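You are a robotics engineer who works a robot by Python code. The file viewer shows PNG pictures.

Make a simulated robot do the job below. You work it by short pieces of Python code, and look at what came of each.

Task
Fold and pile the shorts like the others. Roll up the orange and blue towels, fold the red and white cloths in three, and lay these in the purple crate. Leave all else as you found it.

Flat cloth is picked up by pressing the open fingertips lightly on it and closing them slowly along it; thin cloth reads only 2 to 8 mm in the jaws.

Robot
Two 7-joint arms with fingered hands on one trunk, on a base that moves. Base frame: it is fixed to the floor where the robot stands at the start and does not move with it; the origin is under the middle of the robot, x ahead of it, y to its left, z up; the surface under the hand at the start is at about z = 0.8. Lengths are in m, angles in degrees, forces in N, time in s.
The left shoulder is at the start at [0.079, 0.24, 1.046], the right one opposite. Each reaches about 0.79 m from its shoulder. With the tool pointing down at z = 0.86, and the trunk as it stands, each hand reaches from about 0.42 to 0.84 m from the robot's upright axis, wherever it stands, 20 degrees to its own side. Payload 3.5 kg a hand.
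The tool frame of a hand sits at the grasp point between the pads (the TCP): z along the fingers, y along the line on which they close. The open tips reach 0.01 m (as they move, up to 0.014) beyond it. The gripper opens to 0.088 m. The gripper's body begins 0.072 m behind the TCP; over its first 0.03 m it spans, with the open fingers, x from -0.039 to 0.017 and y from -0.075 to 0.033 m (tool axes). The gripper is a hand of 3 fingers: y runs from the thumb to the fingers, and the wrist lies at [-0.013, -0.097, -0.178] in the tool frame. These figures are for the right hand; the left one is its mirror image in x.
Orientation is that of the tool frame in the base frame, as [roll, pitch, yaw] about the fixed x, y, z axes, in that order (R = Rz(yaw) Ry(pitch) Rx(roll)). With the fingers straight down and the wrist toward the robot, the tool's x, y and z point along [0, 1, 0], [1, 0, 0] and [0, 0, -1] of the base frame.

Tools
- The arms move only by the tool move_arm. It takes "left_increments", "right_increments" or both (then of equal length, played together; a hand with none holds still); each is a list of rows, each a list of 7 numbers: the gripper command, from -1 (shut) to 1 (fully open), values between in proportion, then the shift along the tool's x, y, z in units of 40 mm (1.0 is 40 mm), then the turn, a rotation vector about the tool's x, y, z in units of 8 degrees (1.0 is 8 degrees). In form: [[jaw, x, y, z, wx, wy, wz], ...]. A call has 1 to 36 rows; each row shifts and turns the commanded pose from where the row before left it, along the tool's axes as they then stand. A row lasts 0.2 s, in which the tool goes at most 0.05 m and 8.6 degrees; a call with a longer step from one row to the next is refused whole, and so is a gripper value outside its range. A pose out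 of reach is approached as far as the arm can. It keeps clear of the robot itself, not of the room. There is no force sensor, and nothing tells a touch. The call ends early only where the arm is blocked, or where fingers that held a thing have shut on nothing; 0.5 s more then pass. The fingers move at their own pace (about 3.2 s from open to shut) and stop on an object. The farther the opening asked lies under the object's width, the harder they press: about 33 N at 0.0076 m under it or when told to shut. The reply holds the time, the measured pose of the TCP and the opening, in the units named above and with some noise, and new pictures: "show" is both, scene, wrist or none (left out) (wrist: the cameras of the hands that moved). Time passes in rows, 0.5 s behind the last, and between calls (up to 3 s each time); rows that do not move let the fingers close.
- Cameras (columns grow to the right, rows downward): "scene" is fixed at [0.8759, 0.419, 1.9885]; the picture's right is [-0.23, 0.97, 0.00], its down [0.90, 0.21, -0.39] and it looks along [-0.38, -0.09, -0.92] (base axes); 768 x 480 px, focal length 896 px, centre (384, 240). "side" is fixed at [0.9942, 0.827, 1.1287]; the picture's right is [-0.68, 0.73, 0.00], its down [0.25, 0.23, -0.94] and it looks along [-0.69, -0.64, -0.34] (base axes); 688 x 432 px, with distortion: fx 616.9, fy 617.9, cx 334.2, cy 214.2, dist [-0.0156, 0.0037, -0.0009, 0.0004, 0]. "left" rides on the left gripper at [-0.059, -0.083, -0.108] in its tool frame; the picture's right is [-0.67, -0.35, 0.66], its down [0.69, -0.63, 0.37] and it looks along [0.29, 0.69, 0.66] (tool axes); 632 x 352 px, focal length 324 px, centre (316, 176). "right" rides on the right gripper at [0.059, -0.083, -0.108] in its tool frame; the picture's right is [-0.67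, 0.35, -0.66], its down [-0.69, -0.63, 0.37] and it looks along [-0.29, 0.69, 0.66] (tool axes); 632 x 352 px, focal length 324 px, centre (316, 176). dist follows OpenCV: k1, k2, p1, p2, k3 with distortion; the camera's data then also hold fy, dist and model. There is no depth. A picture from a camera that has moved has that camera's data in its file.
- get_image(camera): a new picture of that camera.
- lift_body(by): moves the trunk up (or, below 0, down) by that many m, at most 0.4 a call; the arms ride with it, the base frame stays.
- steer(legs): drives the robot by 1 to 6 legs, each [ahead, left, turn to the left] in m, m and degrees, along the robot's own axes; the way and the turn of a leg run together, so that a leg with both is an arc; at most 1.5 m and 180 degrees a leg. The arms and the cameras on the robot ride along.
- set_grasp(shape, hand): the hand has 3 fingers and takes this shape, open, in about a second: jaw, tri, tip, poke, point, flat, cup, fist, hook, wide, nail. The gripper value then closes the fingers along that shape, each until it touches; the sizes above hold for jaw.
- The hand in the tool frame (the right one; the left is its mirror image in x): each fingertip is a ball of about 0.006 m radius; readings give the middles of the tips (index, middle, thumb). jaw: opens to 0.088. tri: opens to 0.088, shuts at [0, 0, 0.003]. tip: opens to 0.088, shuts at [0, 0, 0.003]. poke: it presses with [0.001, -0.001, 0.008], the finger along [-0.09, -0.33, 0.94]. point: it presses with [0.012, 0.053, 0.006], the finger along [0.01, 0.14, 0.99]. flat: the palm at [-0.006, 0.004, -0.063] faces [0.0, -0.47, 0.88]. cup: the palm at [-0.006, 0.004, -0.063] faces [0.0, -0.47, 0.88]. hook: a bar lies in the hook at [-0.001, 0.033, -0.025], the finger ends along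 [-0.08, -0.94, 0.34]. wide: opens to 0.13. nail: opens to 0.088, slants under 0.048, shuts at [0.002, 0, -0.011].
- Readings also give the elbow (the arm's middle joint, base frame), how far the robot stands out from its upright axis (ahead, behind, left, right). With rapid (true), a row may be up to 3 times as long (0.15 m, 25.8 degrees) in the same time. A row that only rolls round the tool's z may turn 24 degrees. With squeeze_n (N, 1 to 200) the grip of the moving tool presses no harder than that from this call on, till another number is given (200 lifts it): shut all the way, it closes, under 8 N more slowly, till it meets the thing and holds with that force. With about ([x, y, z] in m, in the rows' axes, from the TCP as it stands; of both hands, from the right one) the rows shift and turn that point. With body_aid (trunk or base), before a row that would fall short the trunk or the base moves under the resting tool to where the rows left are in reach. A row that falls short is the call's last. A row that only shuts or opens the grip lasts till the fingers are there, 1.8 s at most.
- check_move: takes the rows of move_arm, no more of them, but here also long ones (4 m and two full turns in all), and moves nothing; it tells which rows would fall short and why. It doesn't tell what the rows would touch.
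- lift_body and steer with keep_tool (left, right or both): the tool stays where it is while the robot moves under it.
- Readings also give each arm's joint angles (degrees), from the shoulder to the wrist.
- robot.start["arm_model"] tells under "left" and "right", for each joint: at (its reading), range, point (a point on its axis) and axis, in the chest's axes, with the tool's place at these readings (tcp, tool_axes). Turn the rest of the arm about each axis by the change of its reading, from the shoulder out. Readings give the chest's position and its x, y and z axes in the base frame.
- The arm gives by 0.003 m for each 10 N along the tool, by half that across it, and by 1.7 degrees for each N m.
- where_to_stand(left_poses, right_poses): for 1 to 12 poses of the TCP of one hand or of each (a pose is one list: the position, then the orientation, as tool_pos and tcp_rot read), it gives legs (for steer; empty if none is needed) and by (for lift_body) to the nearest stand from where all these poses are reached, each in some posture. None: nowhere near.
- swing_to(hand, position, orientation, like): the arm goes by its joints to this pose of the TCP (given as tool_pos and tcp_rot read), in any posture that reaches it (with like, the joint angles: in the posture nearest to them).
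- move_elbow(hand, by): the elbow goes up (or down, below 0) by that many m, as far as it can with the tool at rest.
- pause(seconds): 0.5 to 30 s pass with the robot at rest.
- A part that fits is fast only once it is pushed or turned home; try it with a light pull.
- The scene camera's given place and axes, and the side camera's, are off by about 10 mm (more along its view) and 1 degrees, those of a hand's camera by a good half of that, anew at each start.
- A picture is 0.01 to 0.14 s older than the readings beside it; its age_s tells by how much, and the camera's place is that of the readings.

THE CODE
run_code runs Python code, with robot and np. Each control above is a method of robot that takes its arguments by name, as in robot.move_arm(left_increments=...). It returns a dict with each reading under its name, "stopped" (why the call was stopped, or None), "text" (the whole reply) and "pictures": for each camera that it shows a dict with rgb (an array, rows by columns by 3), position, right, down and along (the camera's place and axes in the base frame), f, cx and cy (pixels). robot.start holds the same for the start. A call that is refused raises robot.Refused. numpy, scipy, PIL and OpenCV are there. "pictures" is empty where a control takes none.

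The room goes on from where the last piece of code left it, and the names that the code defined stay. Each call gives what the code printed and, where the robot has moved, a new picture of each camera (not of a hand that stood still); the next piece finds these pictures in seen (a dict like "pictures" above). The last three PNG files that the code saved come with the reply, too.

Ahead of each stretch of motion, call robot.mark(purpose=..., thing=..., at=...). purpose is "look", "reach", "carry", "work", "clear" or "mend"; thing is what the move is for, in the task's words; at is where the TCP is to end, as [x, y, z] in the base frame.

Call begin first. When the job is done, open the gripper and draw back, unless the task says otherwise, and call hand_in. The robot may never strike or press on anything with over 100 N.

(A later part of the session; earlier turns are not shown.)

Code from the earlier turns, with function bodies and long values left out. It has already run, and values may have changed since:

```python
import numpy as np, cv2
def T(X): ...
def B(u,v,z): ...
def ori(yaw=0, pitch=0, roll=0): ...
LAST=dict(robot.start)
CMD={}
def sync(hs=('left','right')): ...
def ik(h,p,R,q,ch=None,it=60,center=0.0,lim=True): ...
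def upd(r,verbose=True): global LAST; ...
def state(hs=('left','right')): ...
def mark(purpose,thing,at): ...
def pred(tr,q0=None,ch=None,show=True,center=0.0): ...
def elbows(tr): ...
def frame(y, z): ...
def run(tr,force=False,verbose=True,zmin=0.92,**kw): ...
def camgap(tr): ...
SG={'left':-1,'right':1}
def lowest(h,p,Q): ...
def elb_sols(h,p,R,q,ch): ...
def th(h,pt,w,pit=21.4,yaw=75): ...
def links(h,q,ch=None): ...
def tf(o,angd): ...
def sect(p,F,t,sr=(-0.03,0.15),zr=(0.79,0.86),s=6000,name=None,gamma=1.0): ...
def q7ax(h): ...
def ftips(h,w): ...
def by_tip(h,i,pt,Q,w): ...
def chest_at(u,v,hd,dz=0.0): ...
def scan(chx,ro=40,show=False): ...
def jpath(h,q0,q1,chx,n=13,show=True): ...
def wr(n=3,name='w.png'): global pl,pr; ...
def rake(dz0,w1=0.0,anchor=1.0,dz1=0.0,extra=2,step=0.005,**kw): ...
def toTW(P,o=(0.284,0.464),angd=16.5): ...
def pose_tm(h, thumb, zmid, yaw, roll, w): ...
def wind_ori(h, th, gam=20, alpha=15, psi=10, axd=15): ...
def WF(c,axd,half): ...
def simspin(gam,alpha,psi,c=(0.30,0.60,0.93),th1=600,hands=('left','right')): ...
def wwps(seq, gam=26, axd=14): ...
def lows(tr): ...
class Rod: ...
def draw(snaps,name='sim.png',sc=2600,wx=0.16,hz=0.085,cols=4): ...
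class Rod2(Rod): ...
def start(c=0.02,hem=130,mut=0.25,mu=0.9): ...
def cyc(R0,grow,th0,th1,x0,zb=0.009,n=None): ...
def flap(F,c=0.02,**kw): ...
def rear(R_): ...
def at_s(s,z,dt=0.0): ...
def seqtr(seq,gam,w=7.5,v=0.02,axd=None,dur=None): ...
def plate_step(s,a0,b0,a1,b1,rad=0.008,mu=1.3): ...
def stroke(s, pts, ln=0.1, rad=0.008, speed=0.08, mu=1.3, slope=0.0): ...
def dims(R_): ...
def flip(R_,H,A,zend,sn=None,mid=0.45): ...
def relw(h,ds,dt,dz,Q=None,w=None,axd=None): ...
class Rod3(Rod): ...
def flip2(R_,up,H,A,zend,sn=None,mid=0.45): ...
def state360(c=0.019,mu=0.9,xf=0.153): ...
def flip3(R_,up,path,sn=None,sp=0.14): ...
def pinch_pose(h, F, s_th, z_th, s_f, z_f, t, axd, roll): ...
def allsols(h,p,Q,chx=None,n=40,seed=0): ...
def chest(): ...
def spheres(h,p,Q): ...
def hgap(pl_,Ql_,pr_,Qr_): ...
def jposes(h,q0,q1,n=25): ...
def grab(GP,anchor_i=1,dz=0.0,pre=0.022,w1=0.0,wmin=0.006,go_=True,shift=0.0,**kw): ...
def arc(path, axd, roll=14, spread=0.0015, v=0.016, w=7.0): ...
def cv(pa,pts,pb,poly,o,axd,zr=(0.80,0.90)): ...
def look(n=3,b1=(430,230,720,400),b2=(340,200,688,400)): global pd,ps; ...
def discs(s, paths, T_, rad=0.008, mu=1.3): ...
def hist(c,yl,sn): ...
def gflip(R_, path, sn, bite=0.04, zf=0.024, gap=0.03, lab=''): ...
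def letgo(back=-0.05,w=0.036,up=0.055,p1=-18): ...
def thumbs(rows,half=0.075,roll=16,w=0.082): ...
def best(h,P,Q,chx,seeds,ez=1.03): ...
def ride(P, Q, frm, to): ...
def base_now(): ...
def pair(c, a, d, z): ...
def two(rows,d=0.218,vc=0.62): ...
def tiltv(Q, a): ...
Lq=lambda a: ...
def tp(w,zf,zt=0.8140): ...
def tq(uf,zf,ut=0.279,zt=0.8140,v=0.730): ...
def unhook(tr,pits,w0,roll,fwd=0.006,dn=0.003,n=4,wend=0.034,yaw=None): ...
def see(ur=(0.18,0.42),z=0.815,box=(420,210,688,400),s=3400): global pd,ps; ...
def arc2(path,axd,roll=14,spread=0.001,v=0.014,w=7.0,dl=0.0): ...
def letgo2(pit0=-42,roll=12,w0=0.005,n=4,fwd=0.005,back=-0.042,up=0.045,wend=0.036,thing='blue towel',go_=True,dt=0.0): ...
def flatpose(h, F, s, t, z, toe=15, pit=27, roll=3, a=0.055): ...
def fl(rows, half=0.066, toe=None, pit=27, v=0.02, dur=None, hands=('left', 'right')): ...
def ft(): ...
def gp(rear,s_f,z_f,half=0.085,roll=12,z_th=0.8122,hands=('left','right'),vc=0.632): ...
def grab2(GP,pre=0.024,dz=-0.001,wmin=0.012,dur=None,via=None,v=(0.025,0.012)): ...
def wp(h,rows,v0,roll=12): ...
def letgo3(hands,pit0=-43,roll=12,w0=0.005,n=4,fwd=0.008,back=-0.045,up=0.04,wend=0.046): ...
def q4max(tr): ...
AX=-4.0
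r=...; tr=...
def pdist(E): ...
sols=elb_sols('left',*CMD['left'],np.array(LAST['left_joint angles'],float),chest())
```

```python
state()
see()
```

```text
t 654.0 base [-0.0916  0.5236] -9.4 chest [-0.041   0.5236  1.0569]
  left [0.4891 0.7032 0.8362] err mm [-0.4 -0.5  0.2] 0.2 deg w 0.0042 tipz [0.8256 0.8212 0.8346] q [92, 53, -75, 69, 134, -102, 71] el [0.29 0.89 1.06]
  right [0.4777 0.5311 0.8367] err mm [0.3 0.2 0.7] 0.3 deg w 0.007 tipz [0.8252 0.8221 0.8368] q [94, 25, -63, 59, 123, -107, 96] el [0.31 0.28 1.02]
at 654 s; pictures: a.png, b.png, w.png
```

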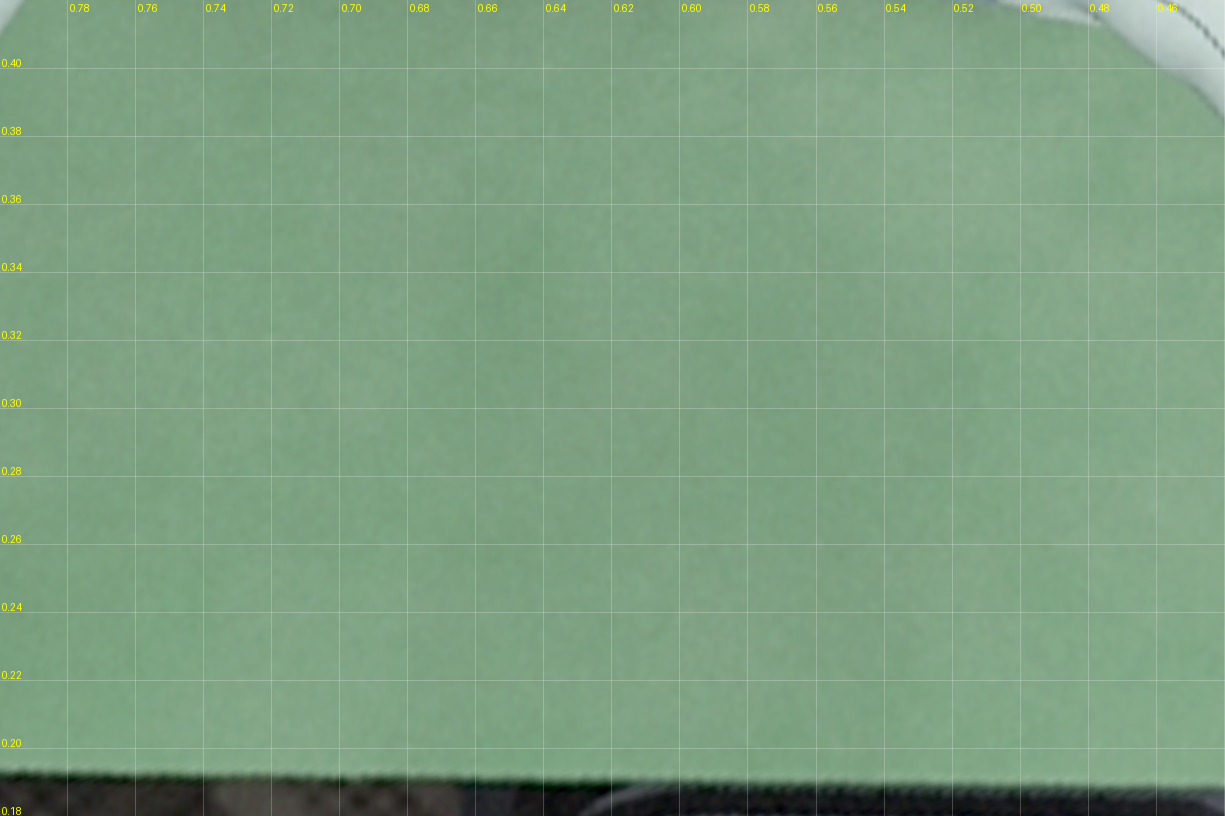

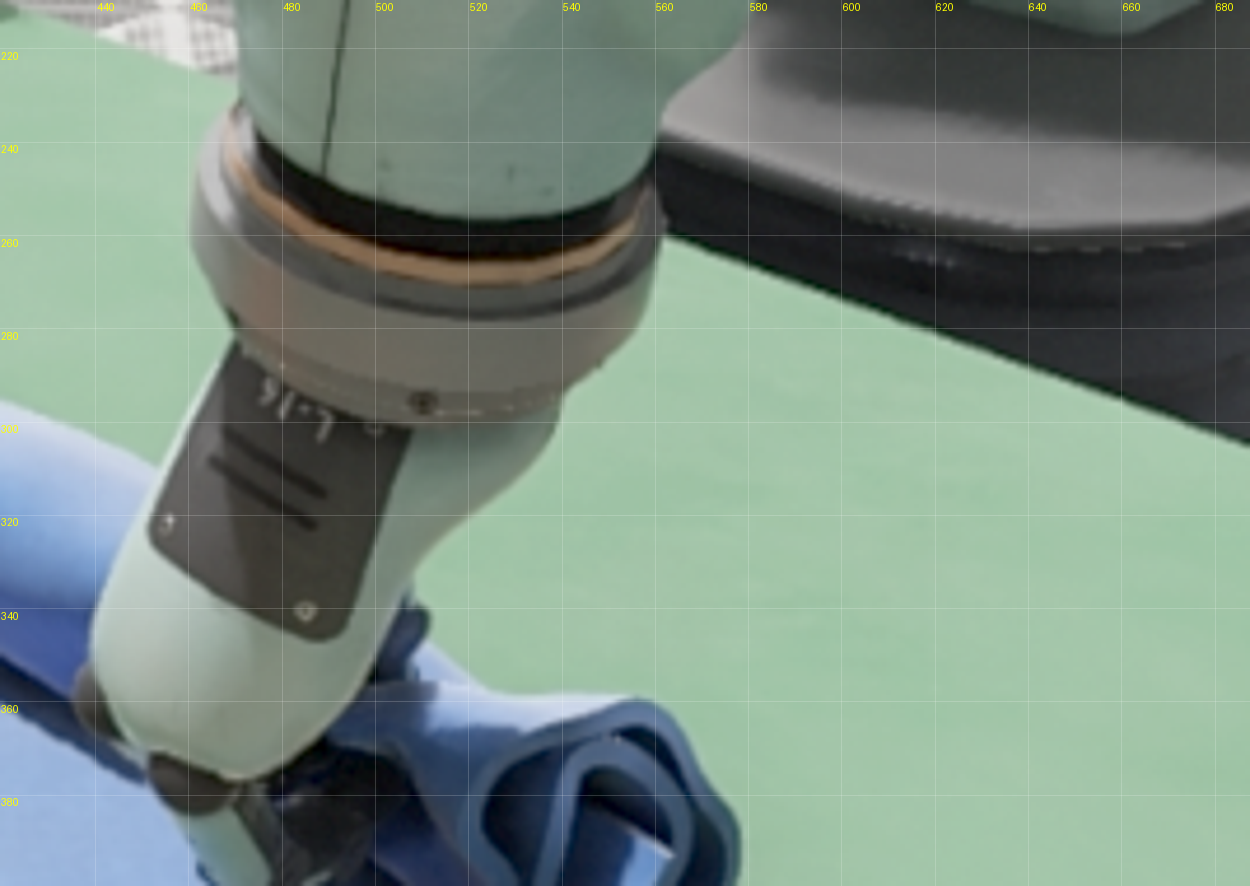

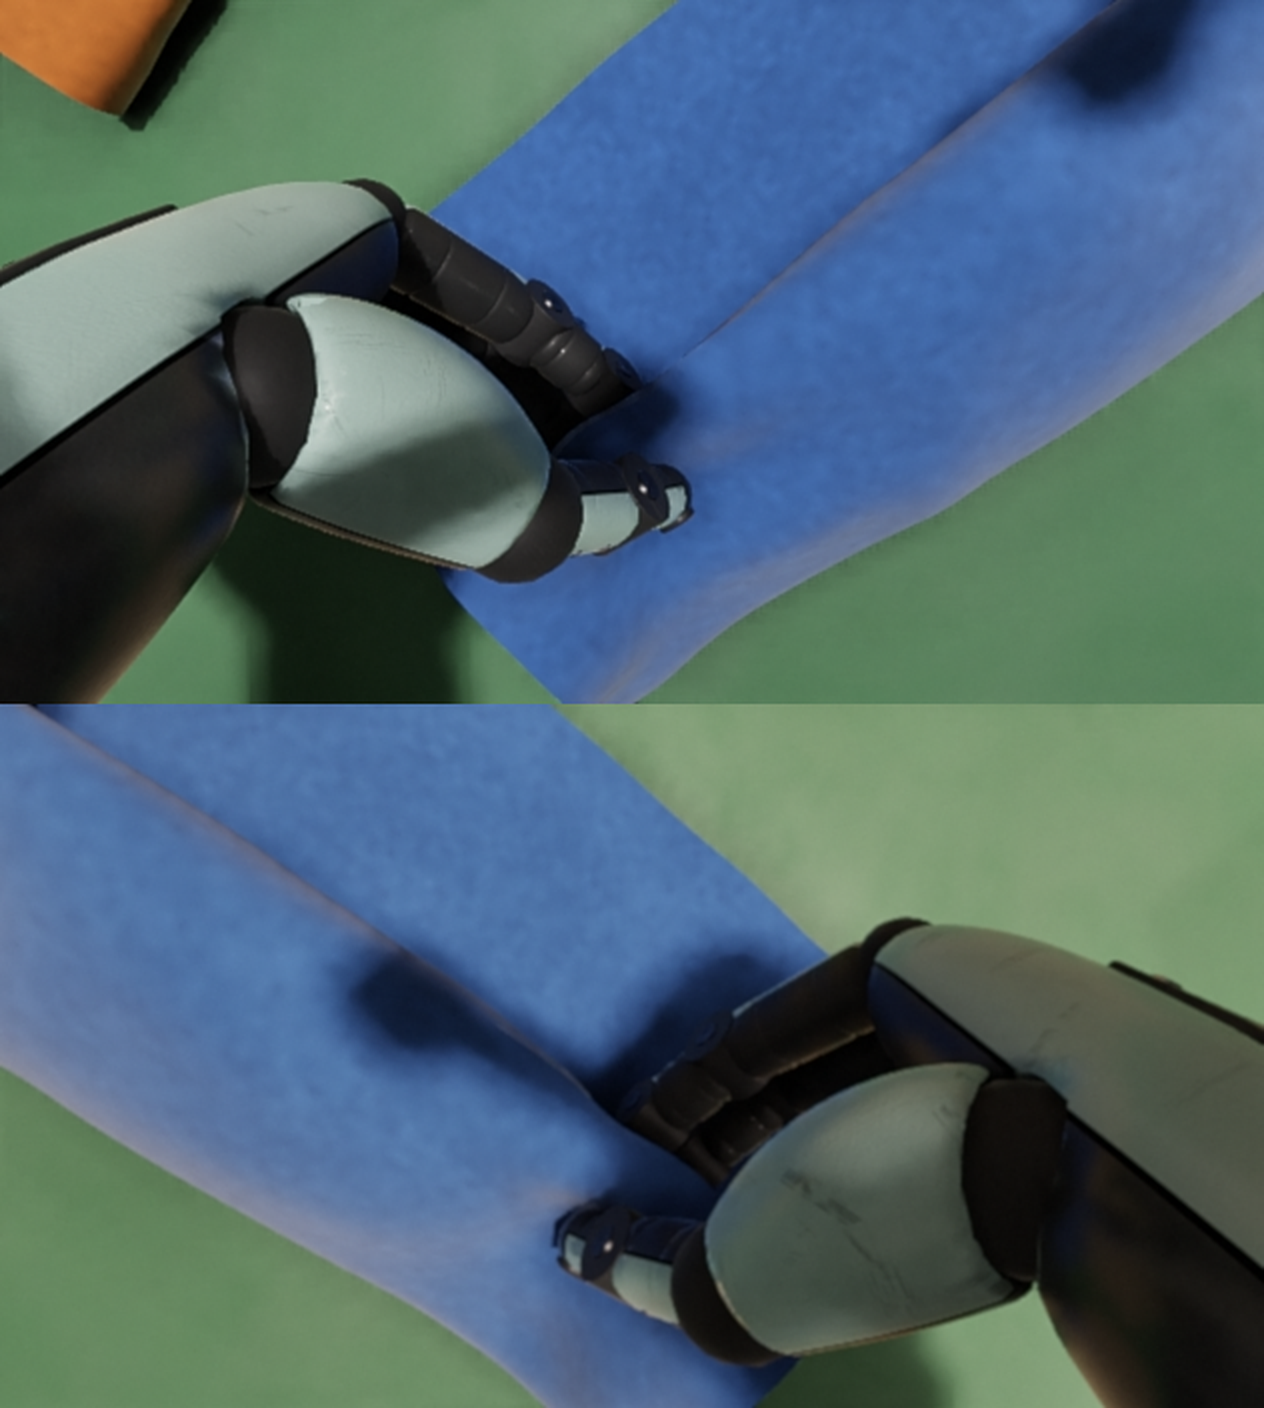

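```python
mark('work','blue towel',(0.478,0.531,0.837))
r=robot.steer(legs=[[0.065,-0.033,0]],keep_tool='both');upd(r,False);print(r['stopped']);sync();state()
mark('reach','blue towel',(0.44,0.535,0.88))
r=run(letgo3(('right',),pit0=-44,w0=0.007,back=-0.03,up=0.055,wend=0.05))
see(ur=(0.38,0.62),box=(400,280,688,432))
```

```text
None
t 656.3 base [-0.029   0.4882] -9.5 chest [0.0242 0.4892 1.057 ]
  left [0.4908 0.7025 0.8362] err mm [0. 0. 0.] 0.0 deg w 0.0042 tipz [0.8256 0.8212 0.8346] q [88, 68, -74, 91, 133, -97, 75] el [0.31 0.92 1.07]
  right [0.4785 0.53   0.8367] err mm [0. 0. 0.] 0.0 deg w 0.007 tipz [0.8252 0.8221 0.8368] q [93, 28, -66, 77, 122, -104, 110] el [0.38 0.23 1.02]
t 658.8 base [-0.0291  0.4883] -9.5 chest [0.024  0.4891 1.0569]
  right [0.4567 0.5308 0.8889] err mm [-0.1 -0.7 -0.2] 0.2 deg w 0.0502 tipz [0.8862 0.8826 0.8758] q [102, 35, -78, 120, 79, -112, 151] el [0.38 0.21 1.07]
at 659 s; pictures: scene, right, side, a.png, b.png, w.png
```

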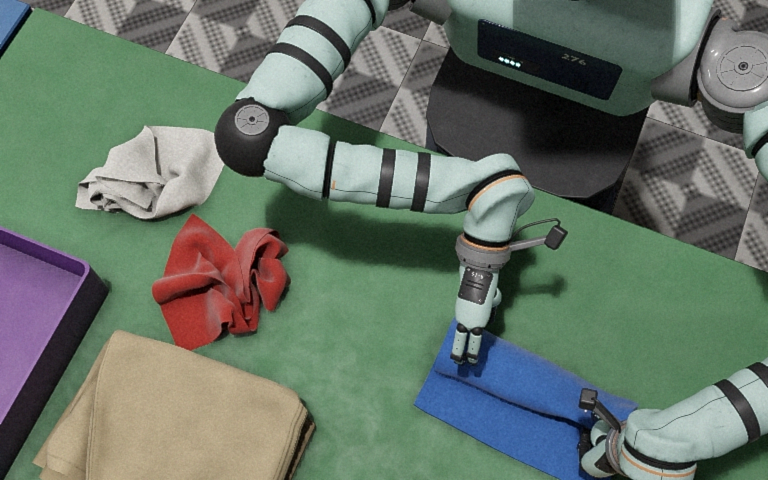

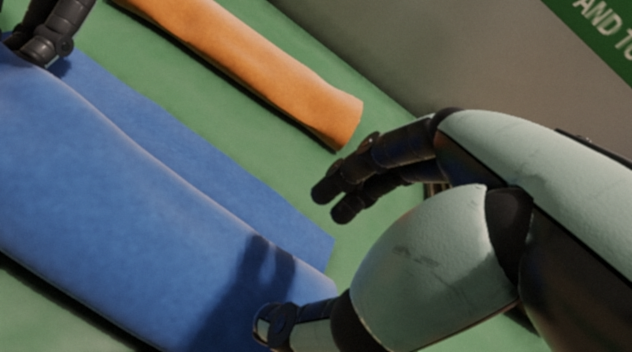

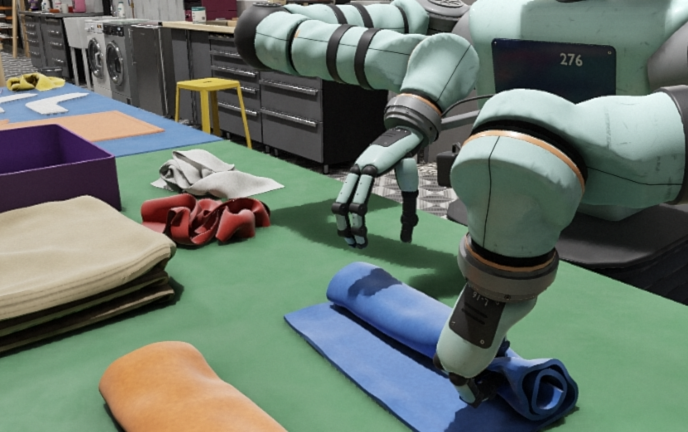

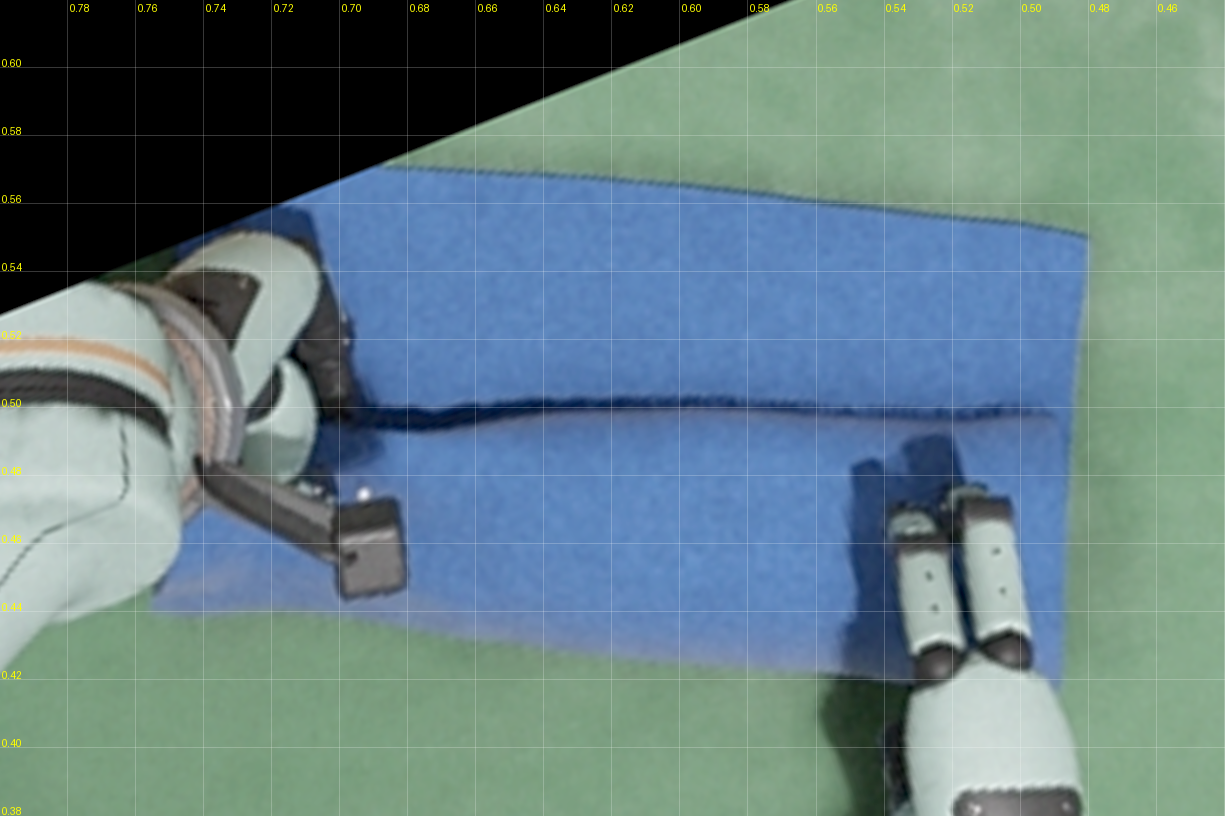

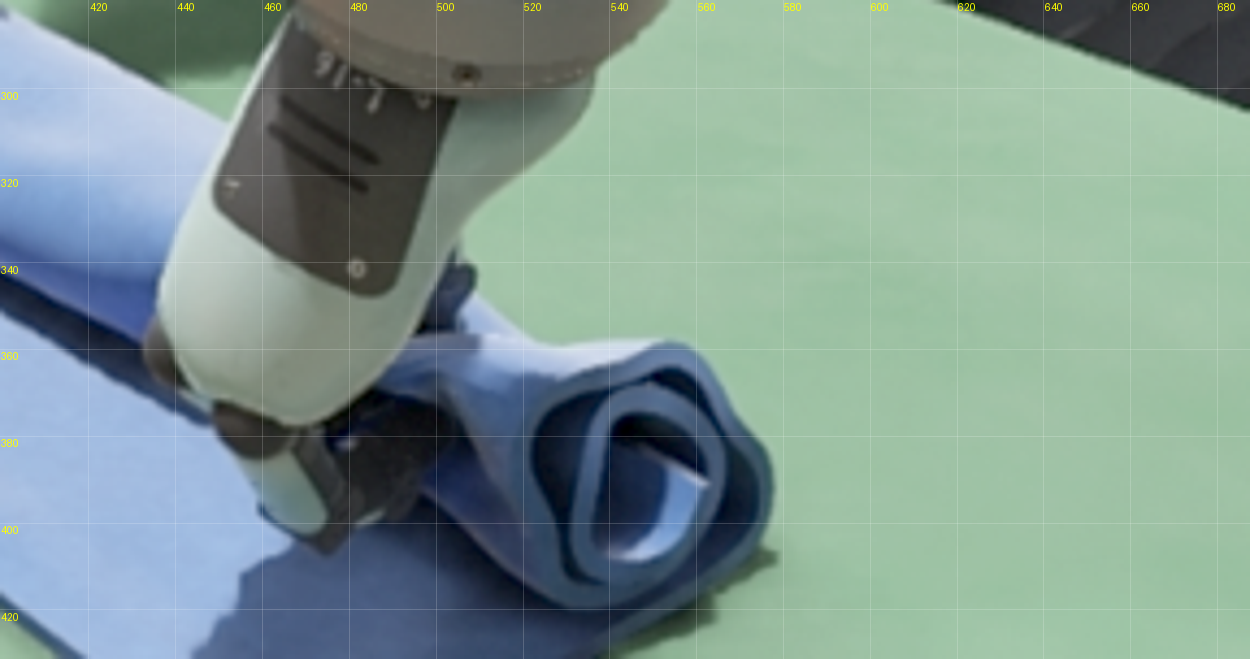

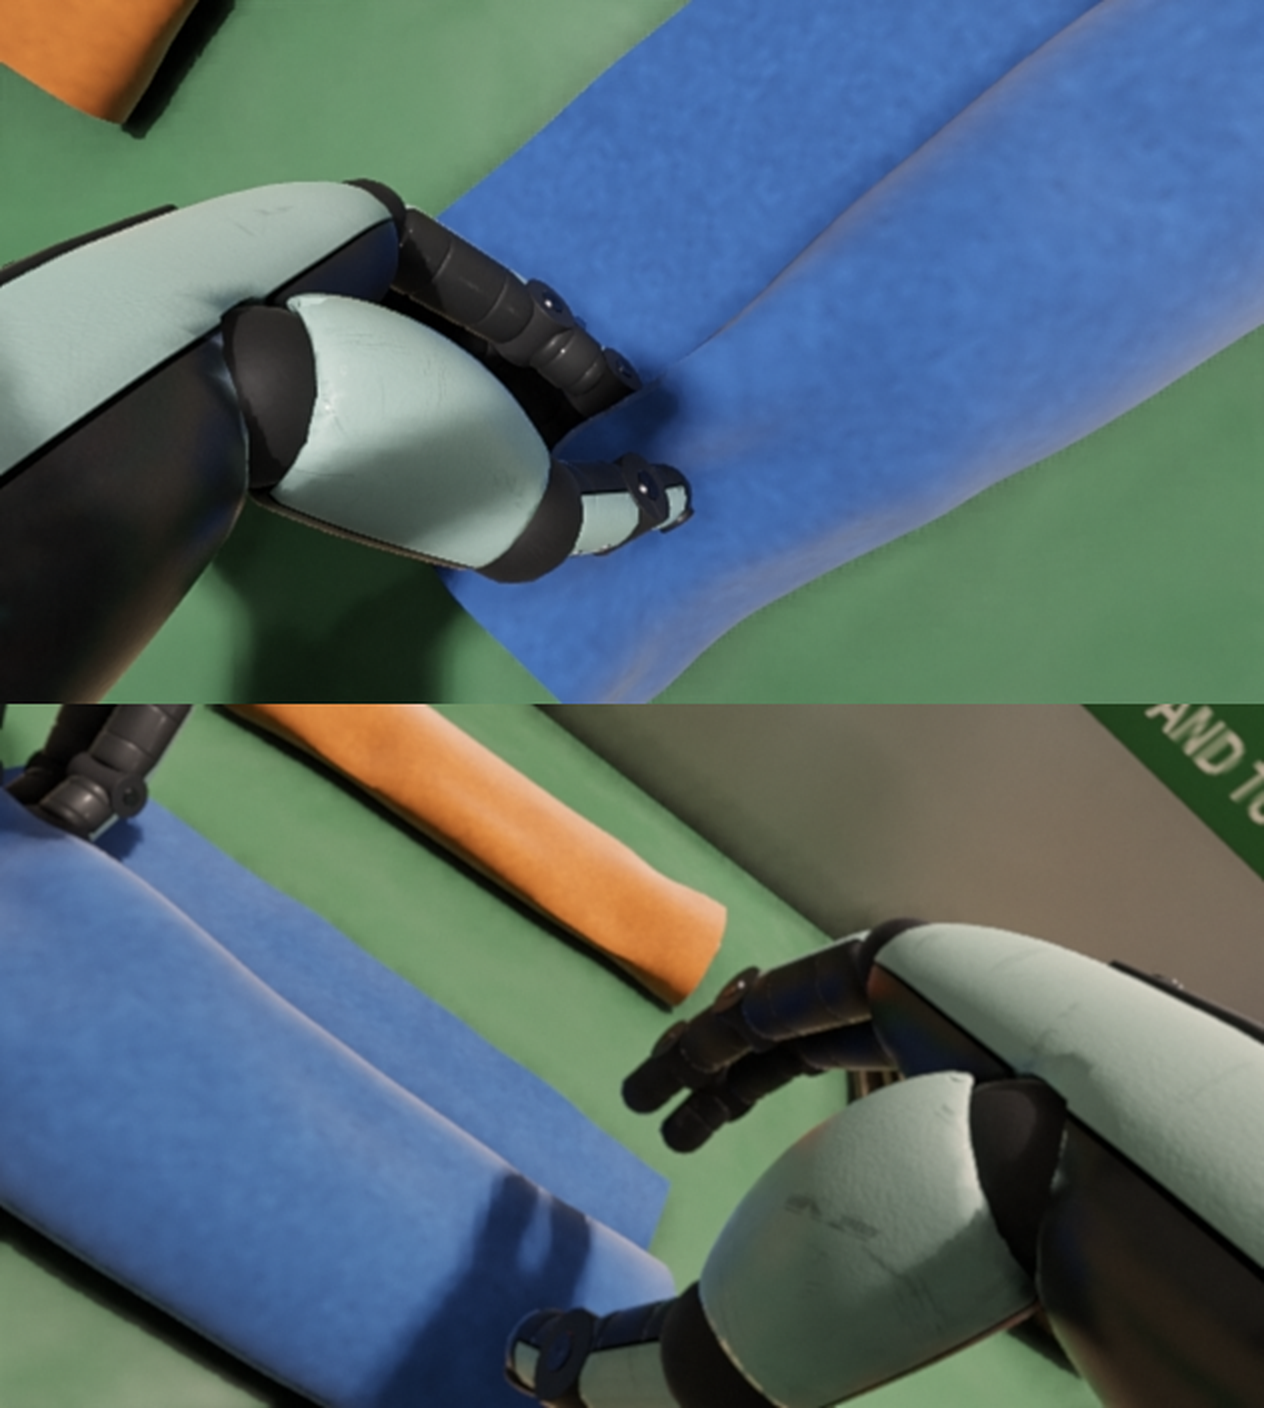

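```python
GP=gp(0.430,0.052,0.824,z_th=0.8105,hands=('right',),vc=0.617)
print(T(GP['right'][0]).round(3),GP['right'][2])
tr=grab2(GP,dur=[2,3],pre=0.036,dz=0,wmin=0.02)
print(q4max(tr)); pred(tr)
mark('reach','blue towel',T(GP['right'][0]))
r=run(tr,squeeze_n=14)
see(ur=(0.38,0.62),box=(300,250,688,432))
```

```text
[0.444 0.53  0.82 ] 0.05243019478474359
{'right': np.float64(122.5)}
 pred right q [96, 31, -87, 118, 62, -111, 155] el end [0.38 0.22 1.03] min z 1.02 v 0.21..0.22 err 0.0003
t 663.3 base [-0.0291  0.4883] -9.5 chest [0.0238 0.489  1.057 ]
  right [0.4594 0.5292 0.8251] err mm [ 0.1 -0.1  0.5] 0.4 deg w 0.0141 tipz [0.8198 0.8173 0.8169] q [95, 31, -86, 119, 62, -112, 155] el [0.38 0.21 1.02]
at 663 s; pictures: scene, right, side, a.png, b.png, w.png
```

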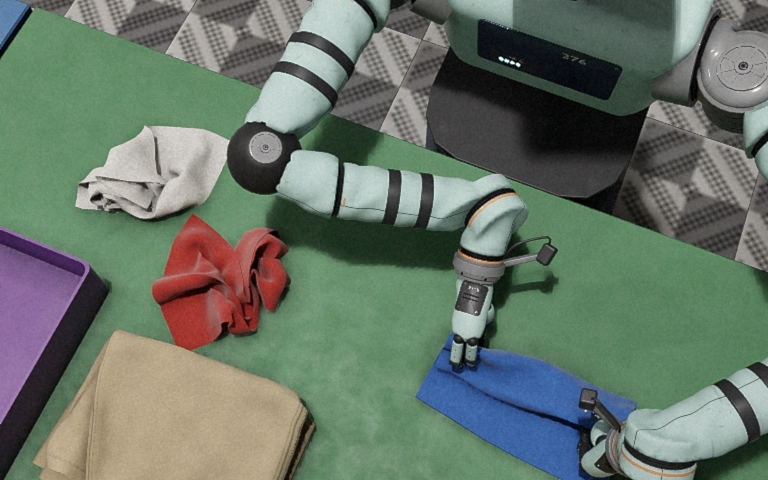

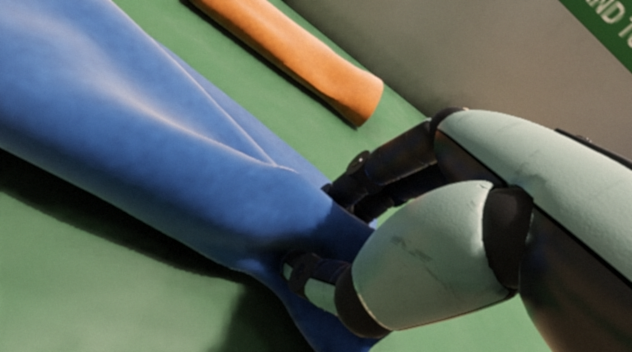

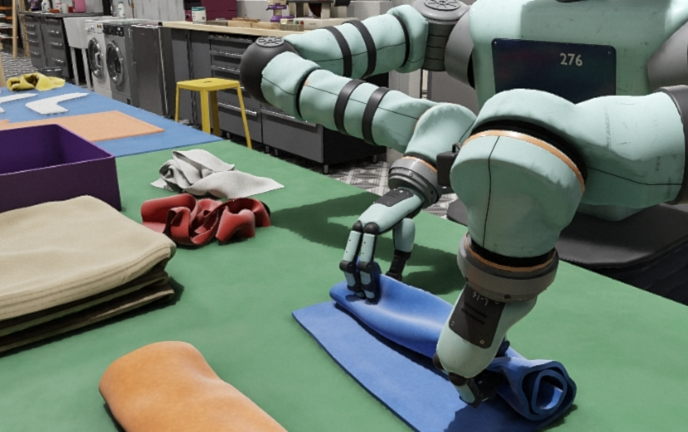

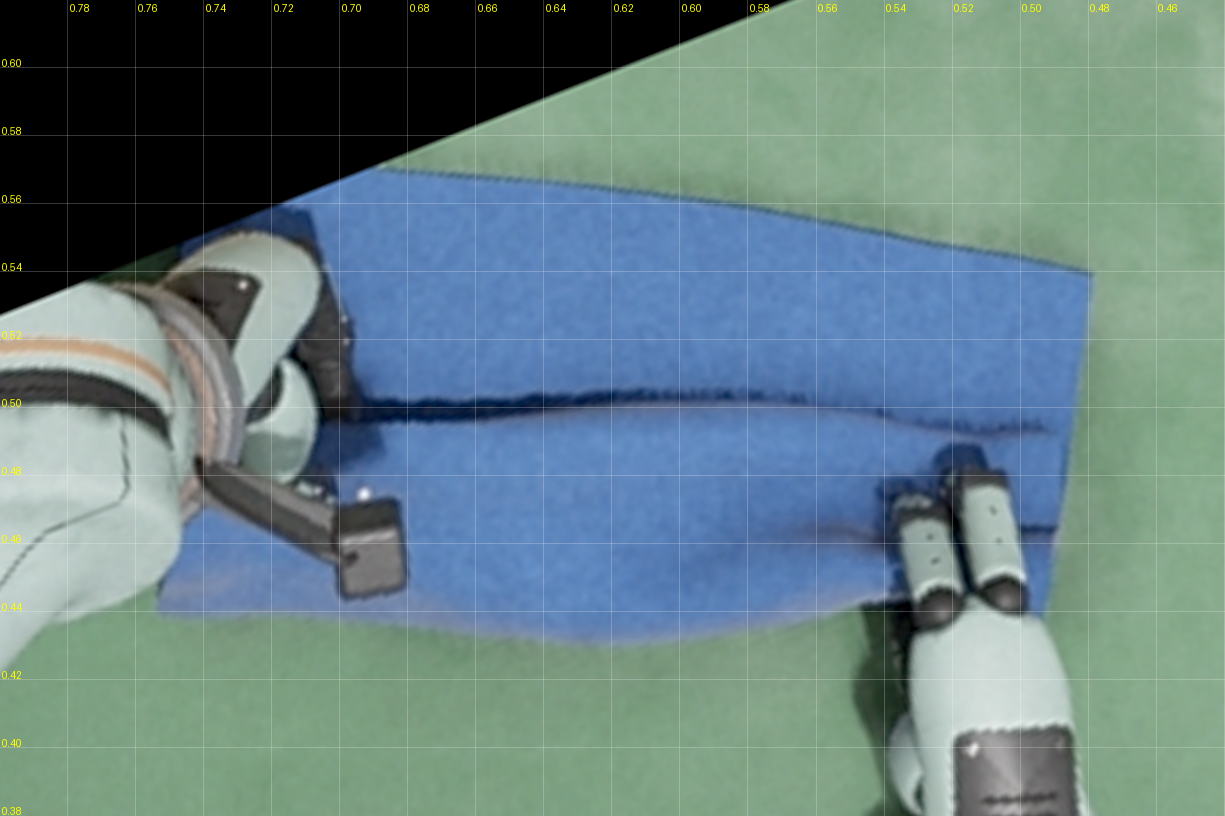

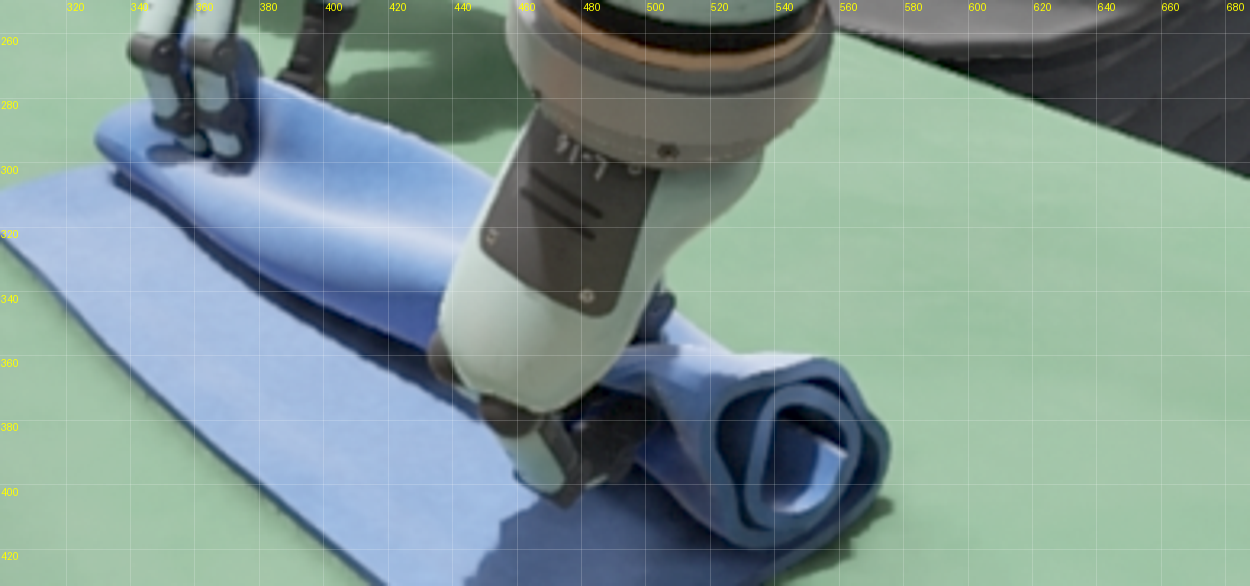

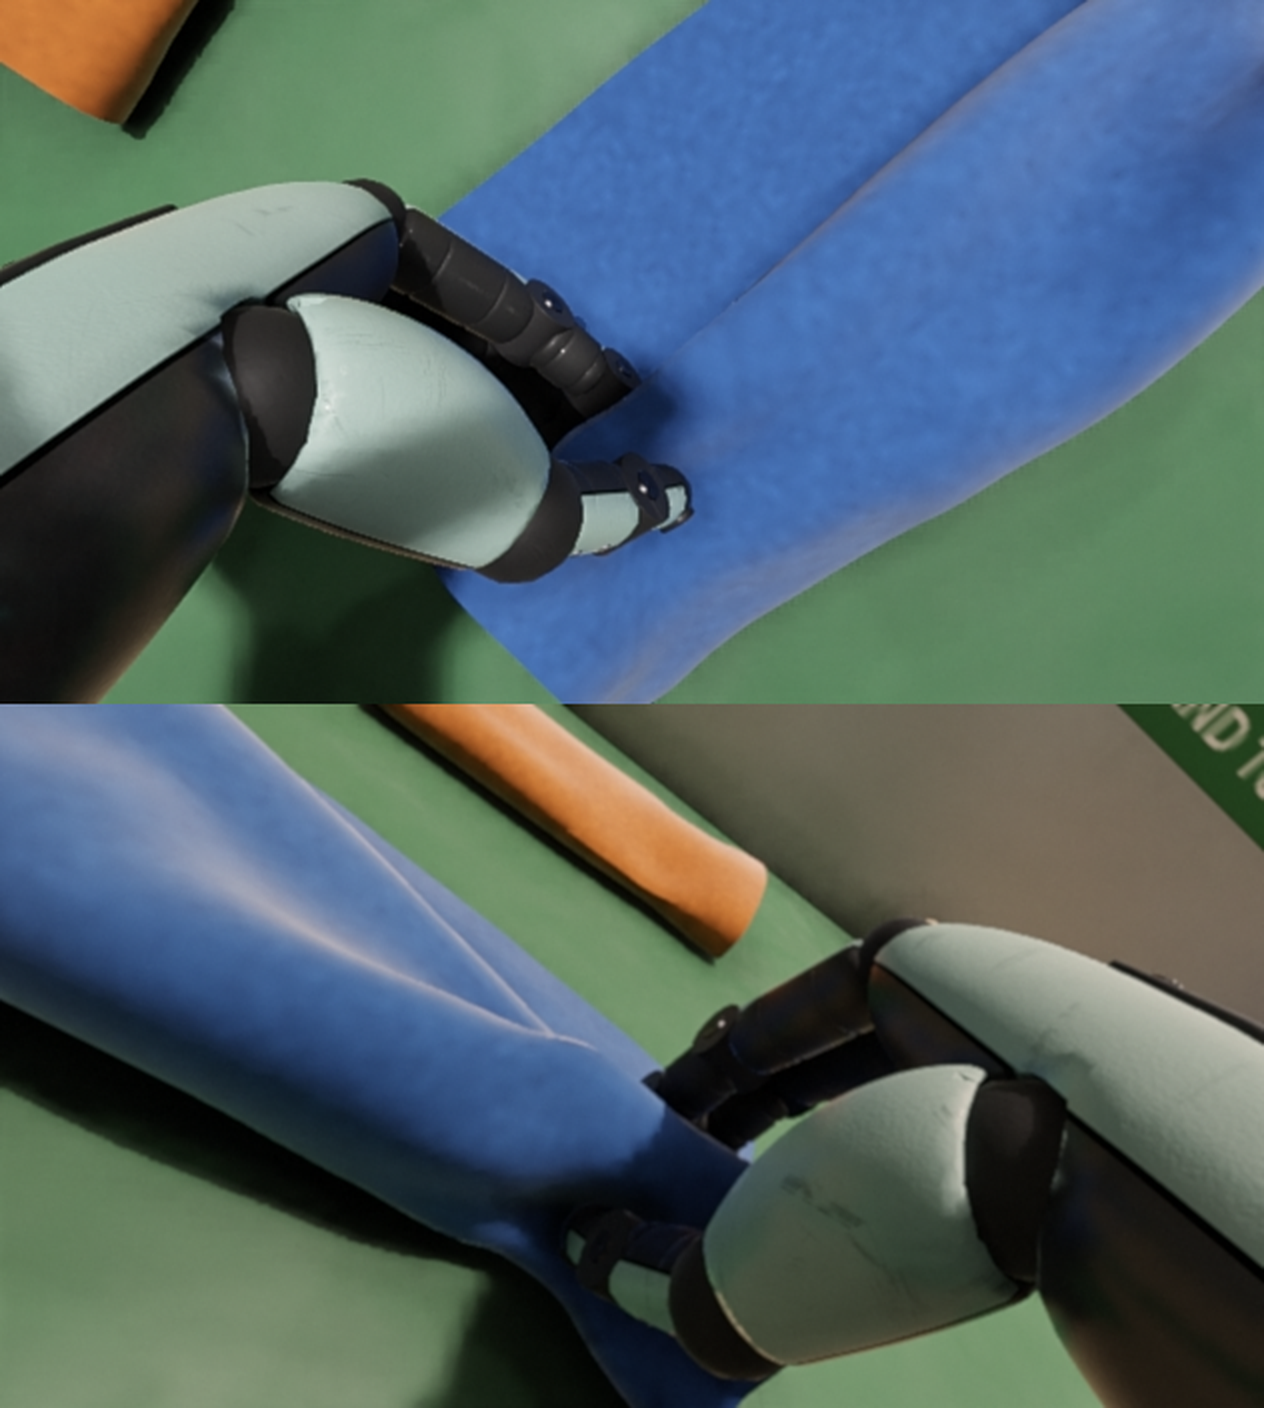

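```python
tr=letgo3(('left',),pit0=-44,w0=0.005,back=-0.03,up=0.055,wend=0.05)
E=elbows(tr)['left'];print(pdist(E).min() if np.ndim(pdist(E)) else pdist(E),q4max(tr));pred(tr)
print(camgap(tr))
```

```text
0.08959787943919206 {'left': np.float64(136.7)}
 pred left q [72, 94, -60, 137, 66, -60, 97] el end [0.2 1.  1.1] min z 1.07 v 0.93..1.00 err 0.0000
[0.19211108 0.18514873 0.17803319 0.17079678 0.16840454 0.16238235
 0.15618542 0.15413544 0.14752976 0.13367243 0.12764964]
at 663 s; pictures: none, as the robot has not moved
```

```python
mark('reach','blue towel',(0.465,0.703,0.888))
r=run(tr)
see(ur=(0.38,0.62),box=(300,250,688,432))
```

```text
t 666.0 base [-0.0291  0.4883] -9.5 chest [0.0233 0.4892 1.057 ]
  left [0.4694 0.7038 0.8885] err mm [ 0.2 -0.2 -0.3] 0.1 deg w 0.0496 tipz [0.8842 0.8814 0.8749] q [72, 93, -59, 137, 66, -61, 98] el [0.2 1.  1.1]
at 666 s; pictures: scene, left, side, a.png, b.png, w.png
```

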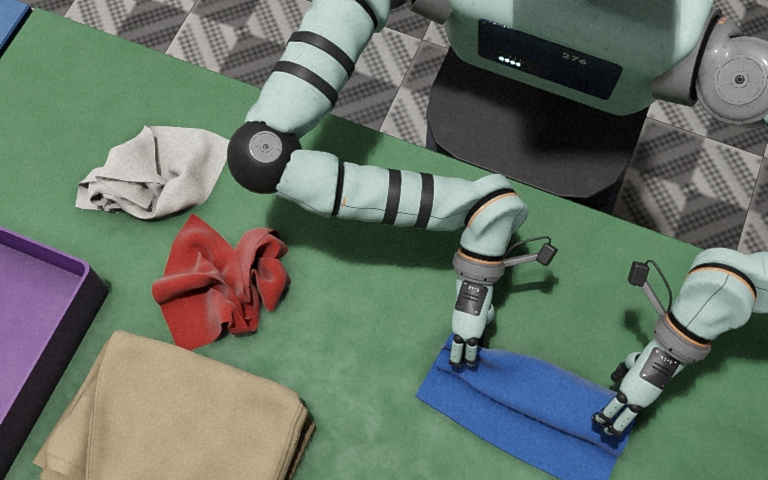

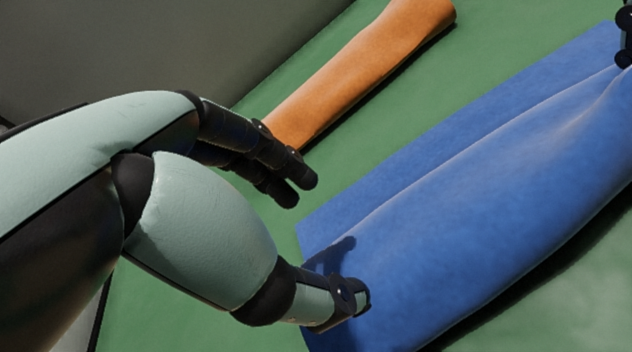

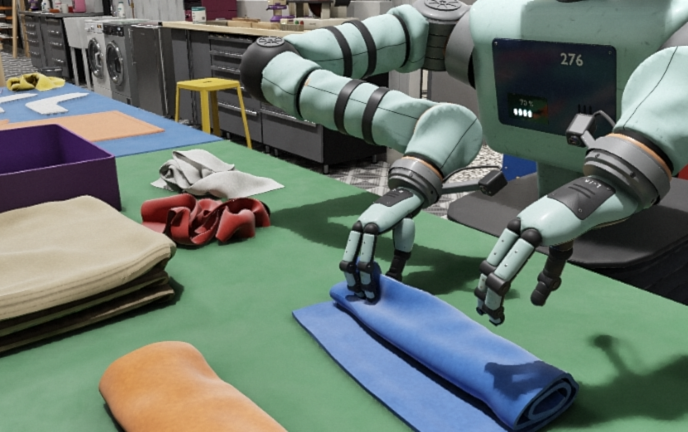

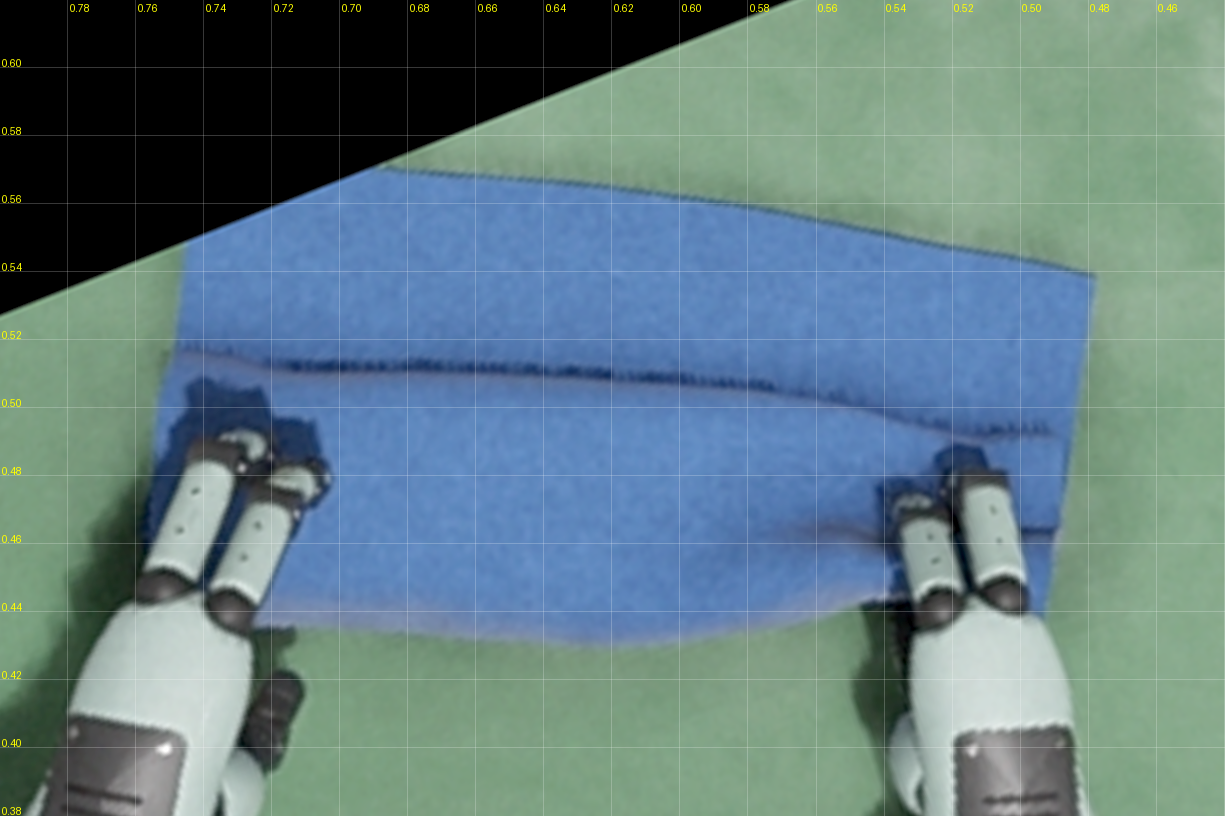

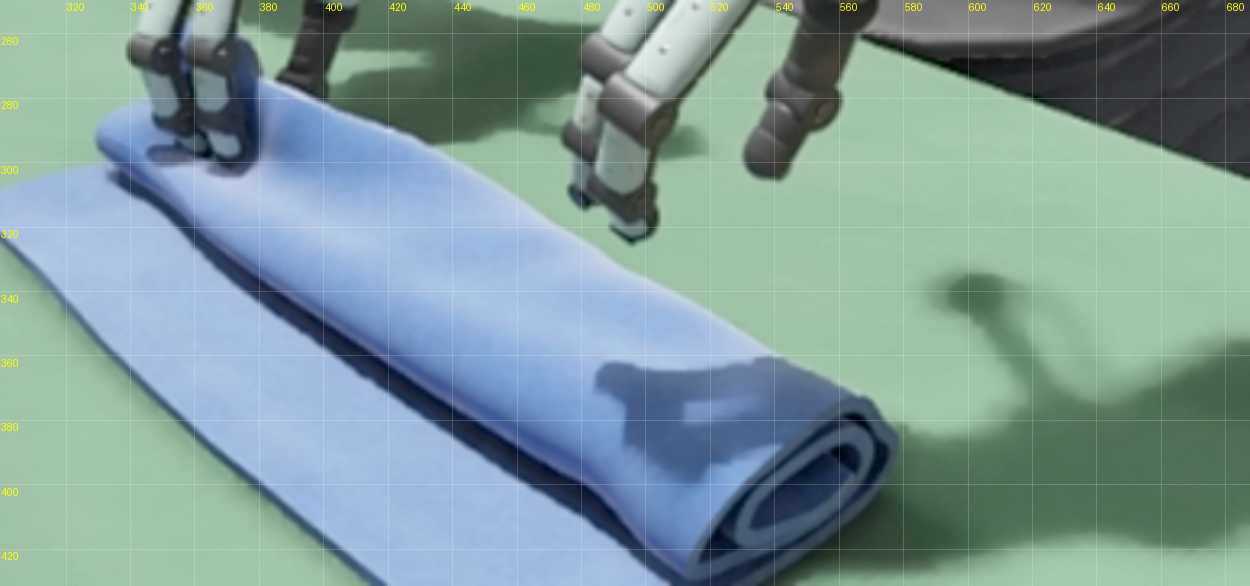

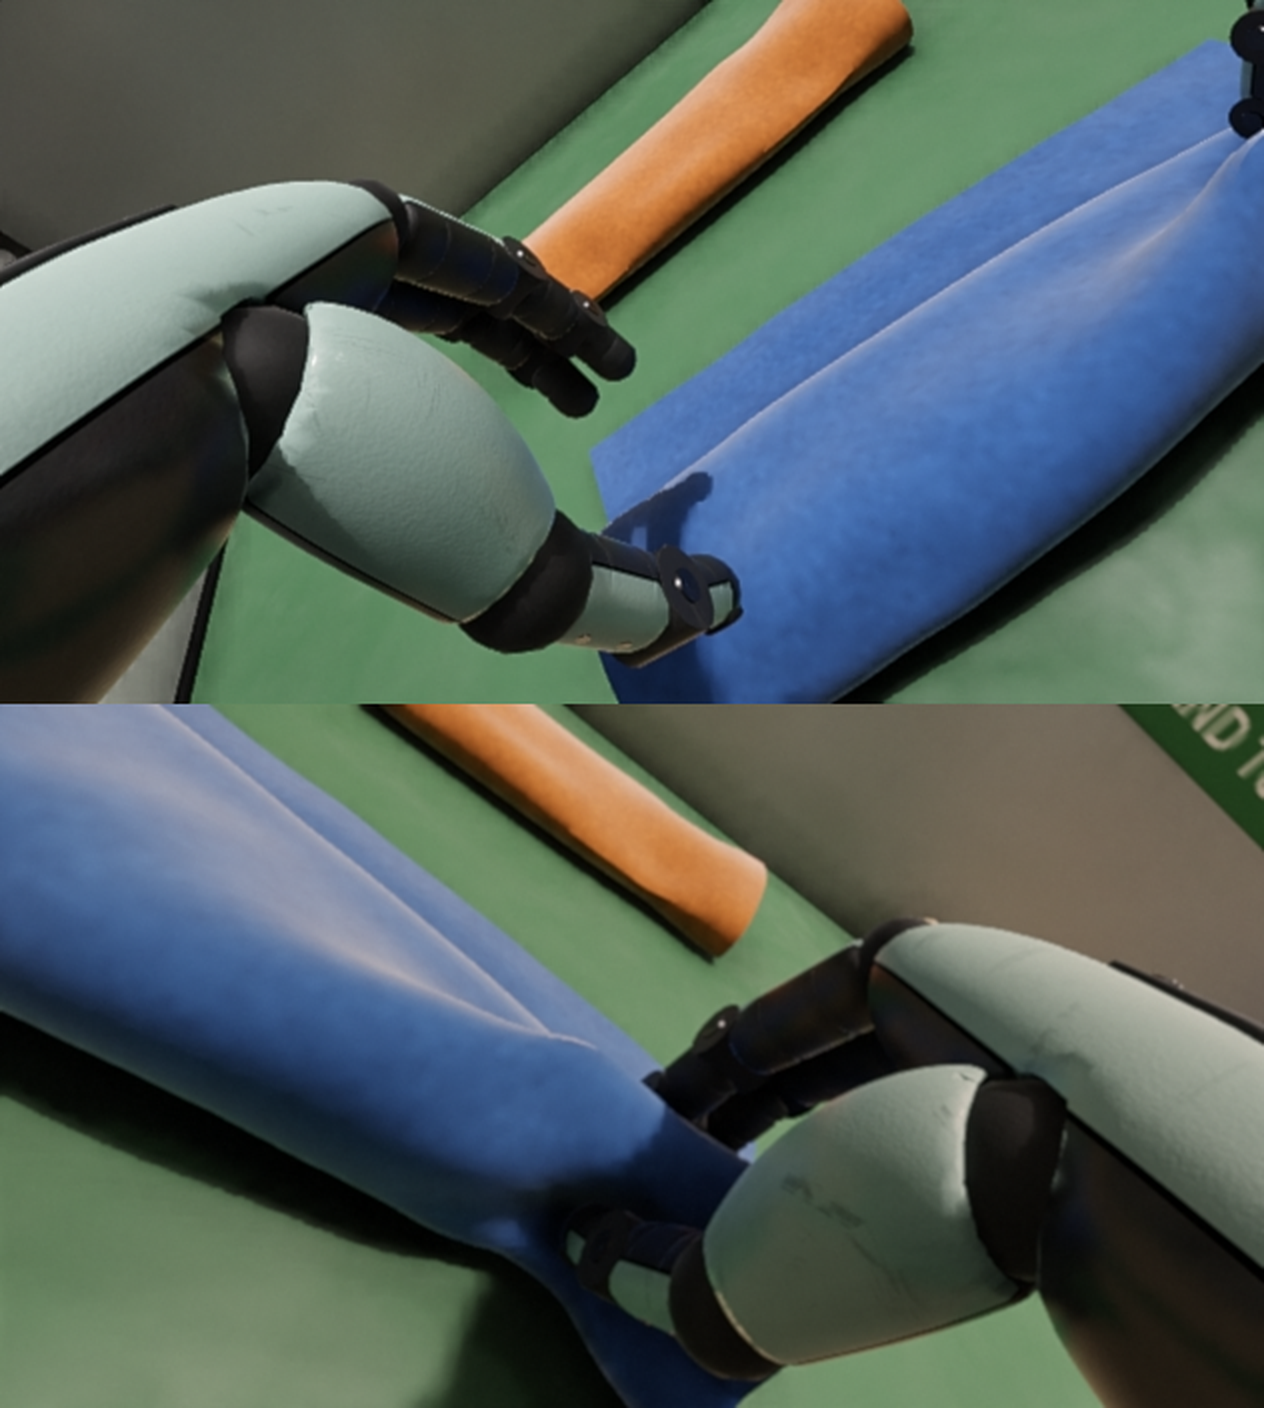

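```python
GP=gp(0.432,0.052,0.8235,z_th=0.8105,hands=('left',),vc=0.617)
print(T(GP['left'][0]).round(3),GP['left'][2])
tr=grab2(GP,dur=[2,3],pre=0.034,dz=0,wmin=0.02)
print(q4max(tr),camgap(tr).min()); pred(tr)
if q4max(tr)['left']<141.5:
    mark('reach','blue towel',T(GP['left'][0]))
    r=run(tr,squeeze_n=14)
    see(ur=(0.38,0.62),box=(300,250,688,432))
```

```text
[0.458 0.701 0.82 ] 0.05232728814430157
{'left': np.float64(140.9)} 0.09750430844194902
 pred left q [59, 87, -62, 136, 38, -58, 108] el end [0.21 1.   1.05] min z 1.05 v 1.00..1.00 err 0.0003
t 670.6 base [-0.0291  0.4883] -9.5 chest [0.0229 0.4891 1.057 ]
  left [0.4729 0.6997 0.8247] err mm [-0.4 -0.1  0.4] 0.2 deg w 0.017 tipz [0.8206 0.8168 0.8161] q [58, 87, -61, 136, 39, -59, 108] el [0.21 1.   1.05]
at 672 s; pictures: scene, left, side, a.png, b.png, w.png
```

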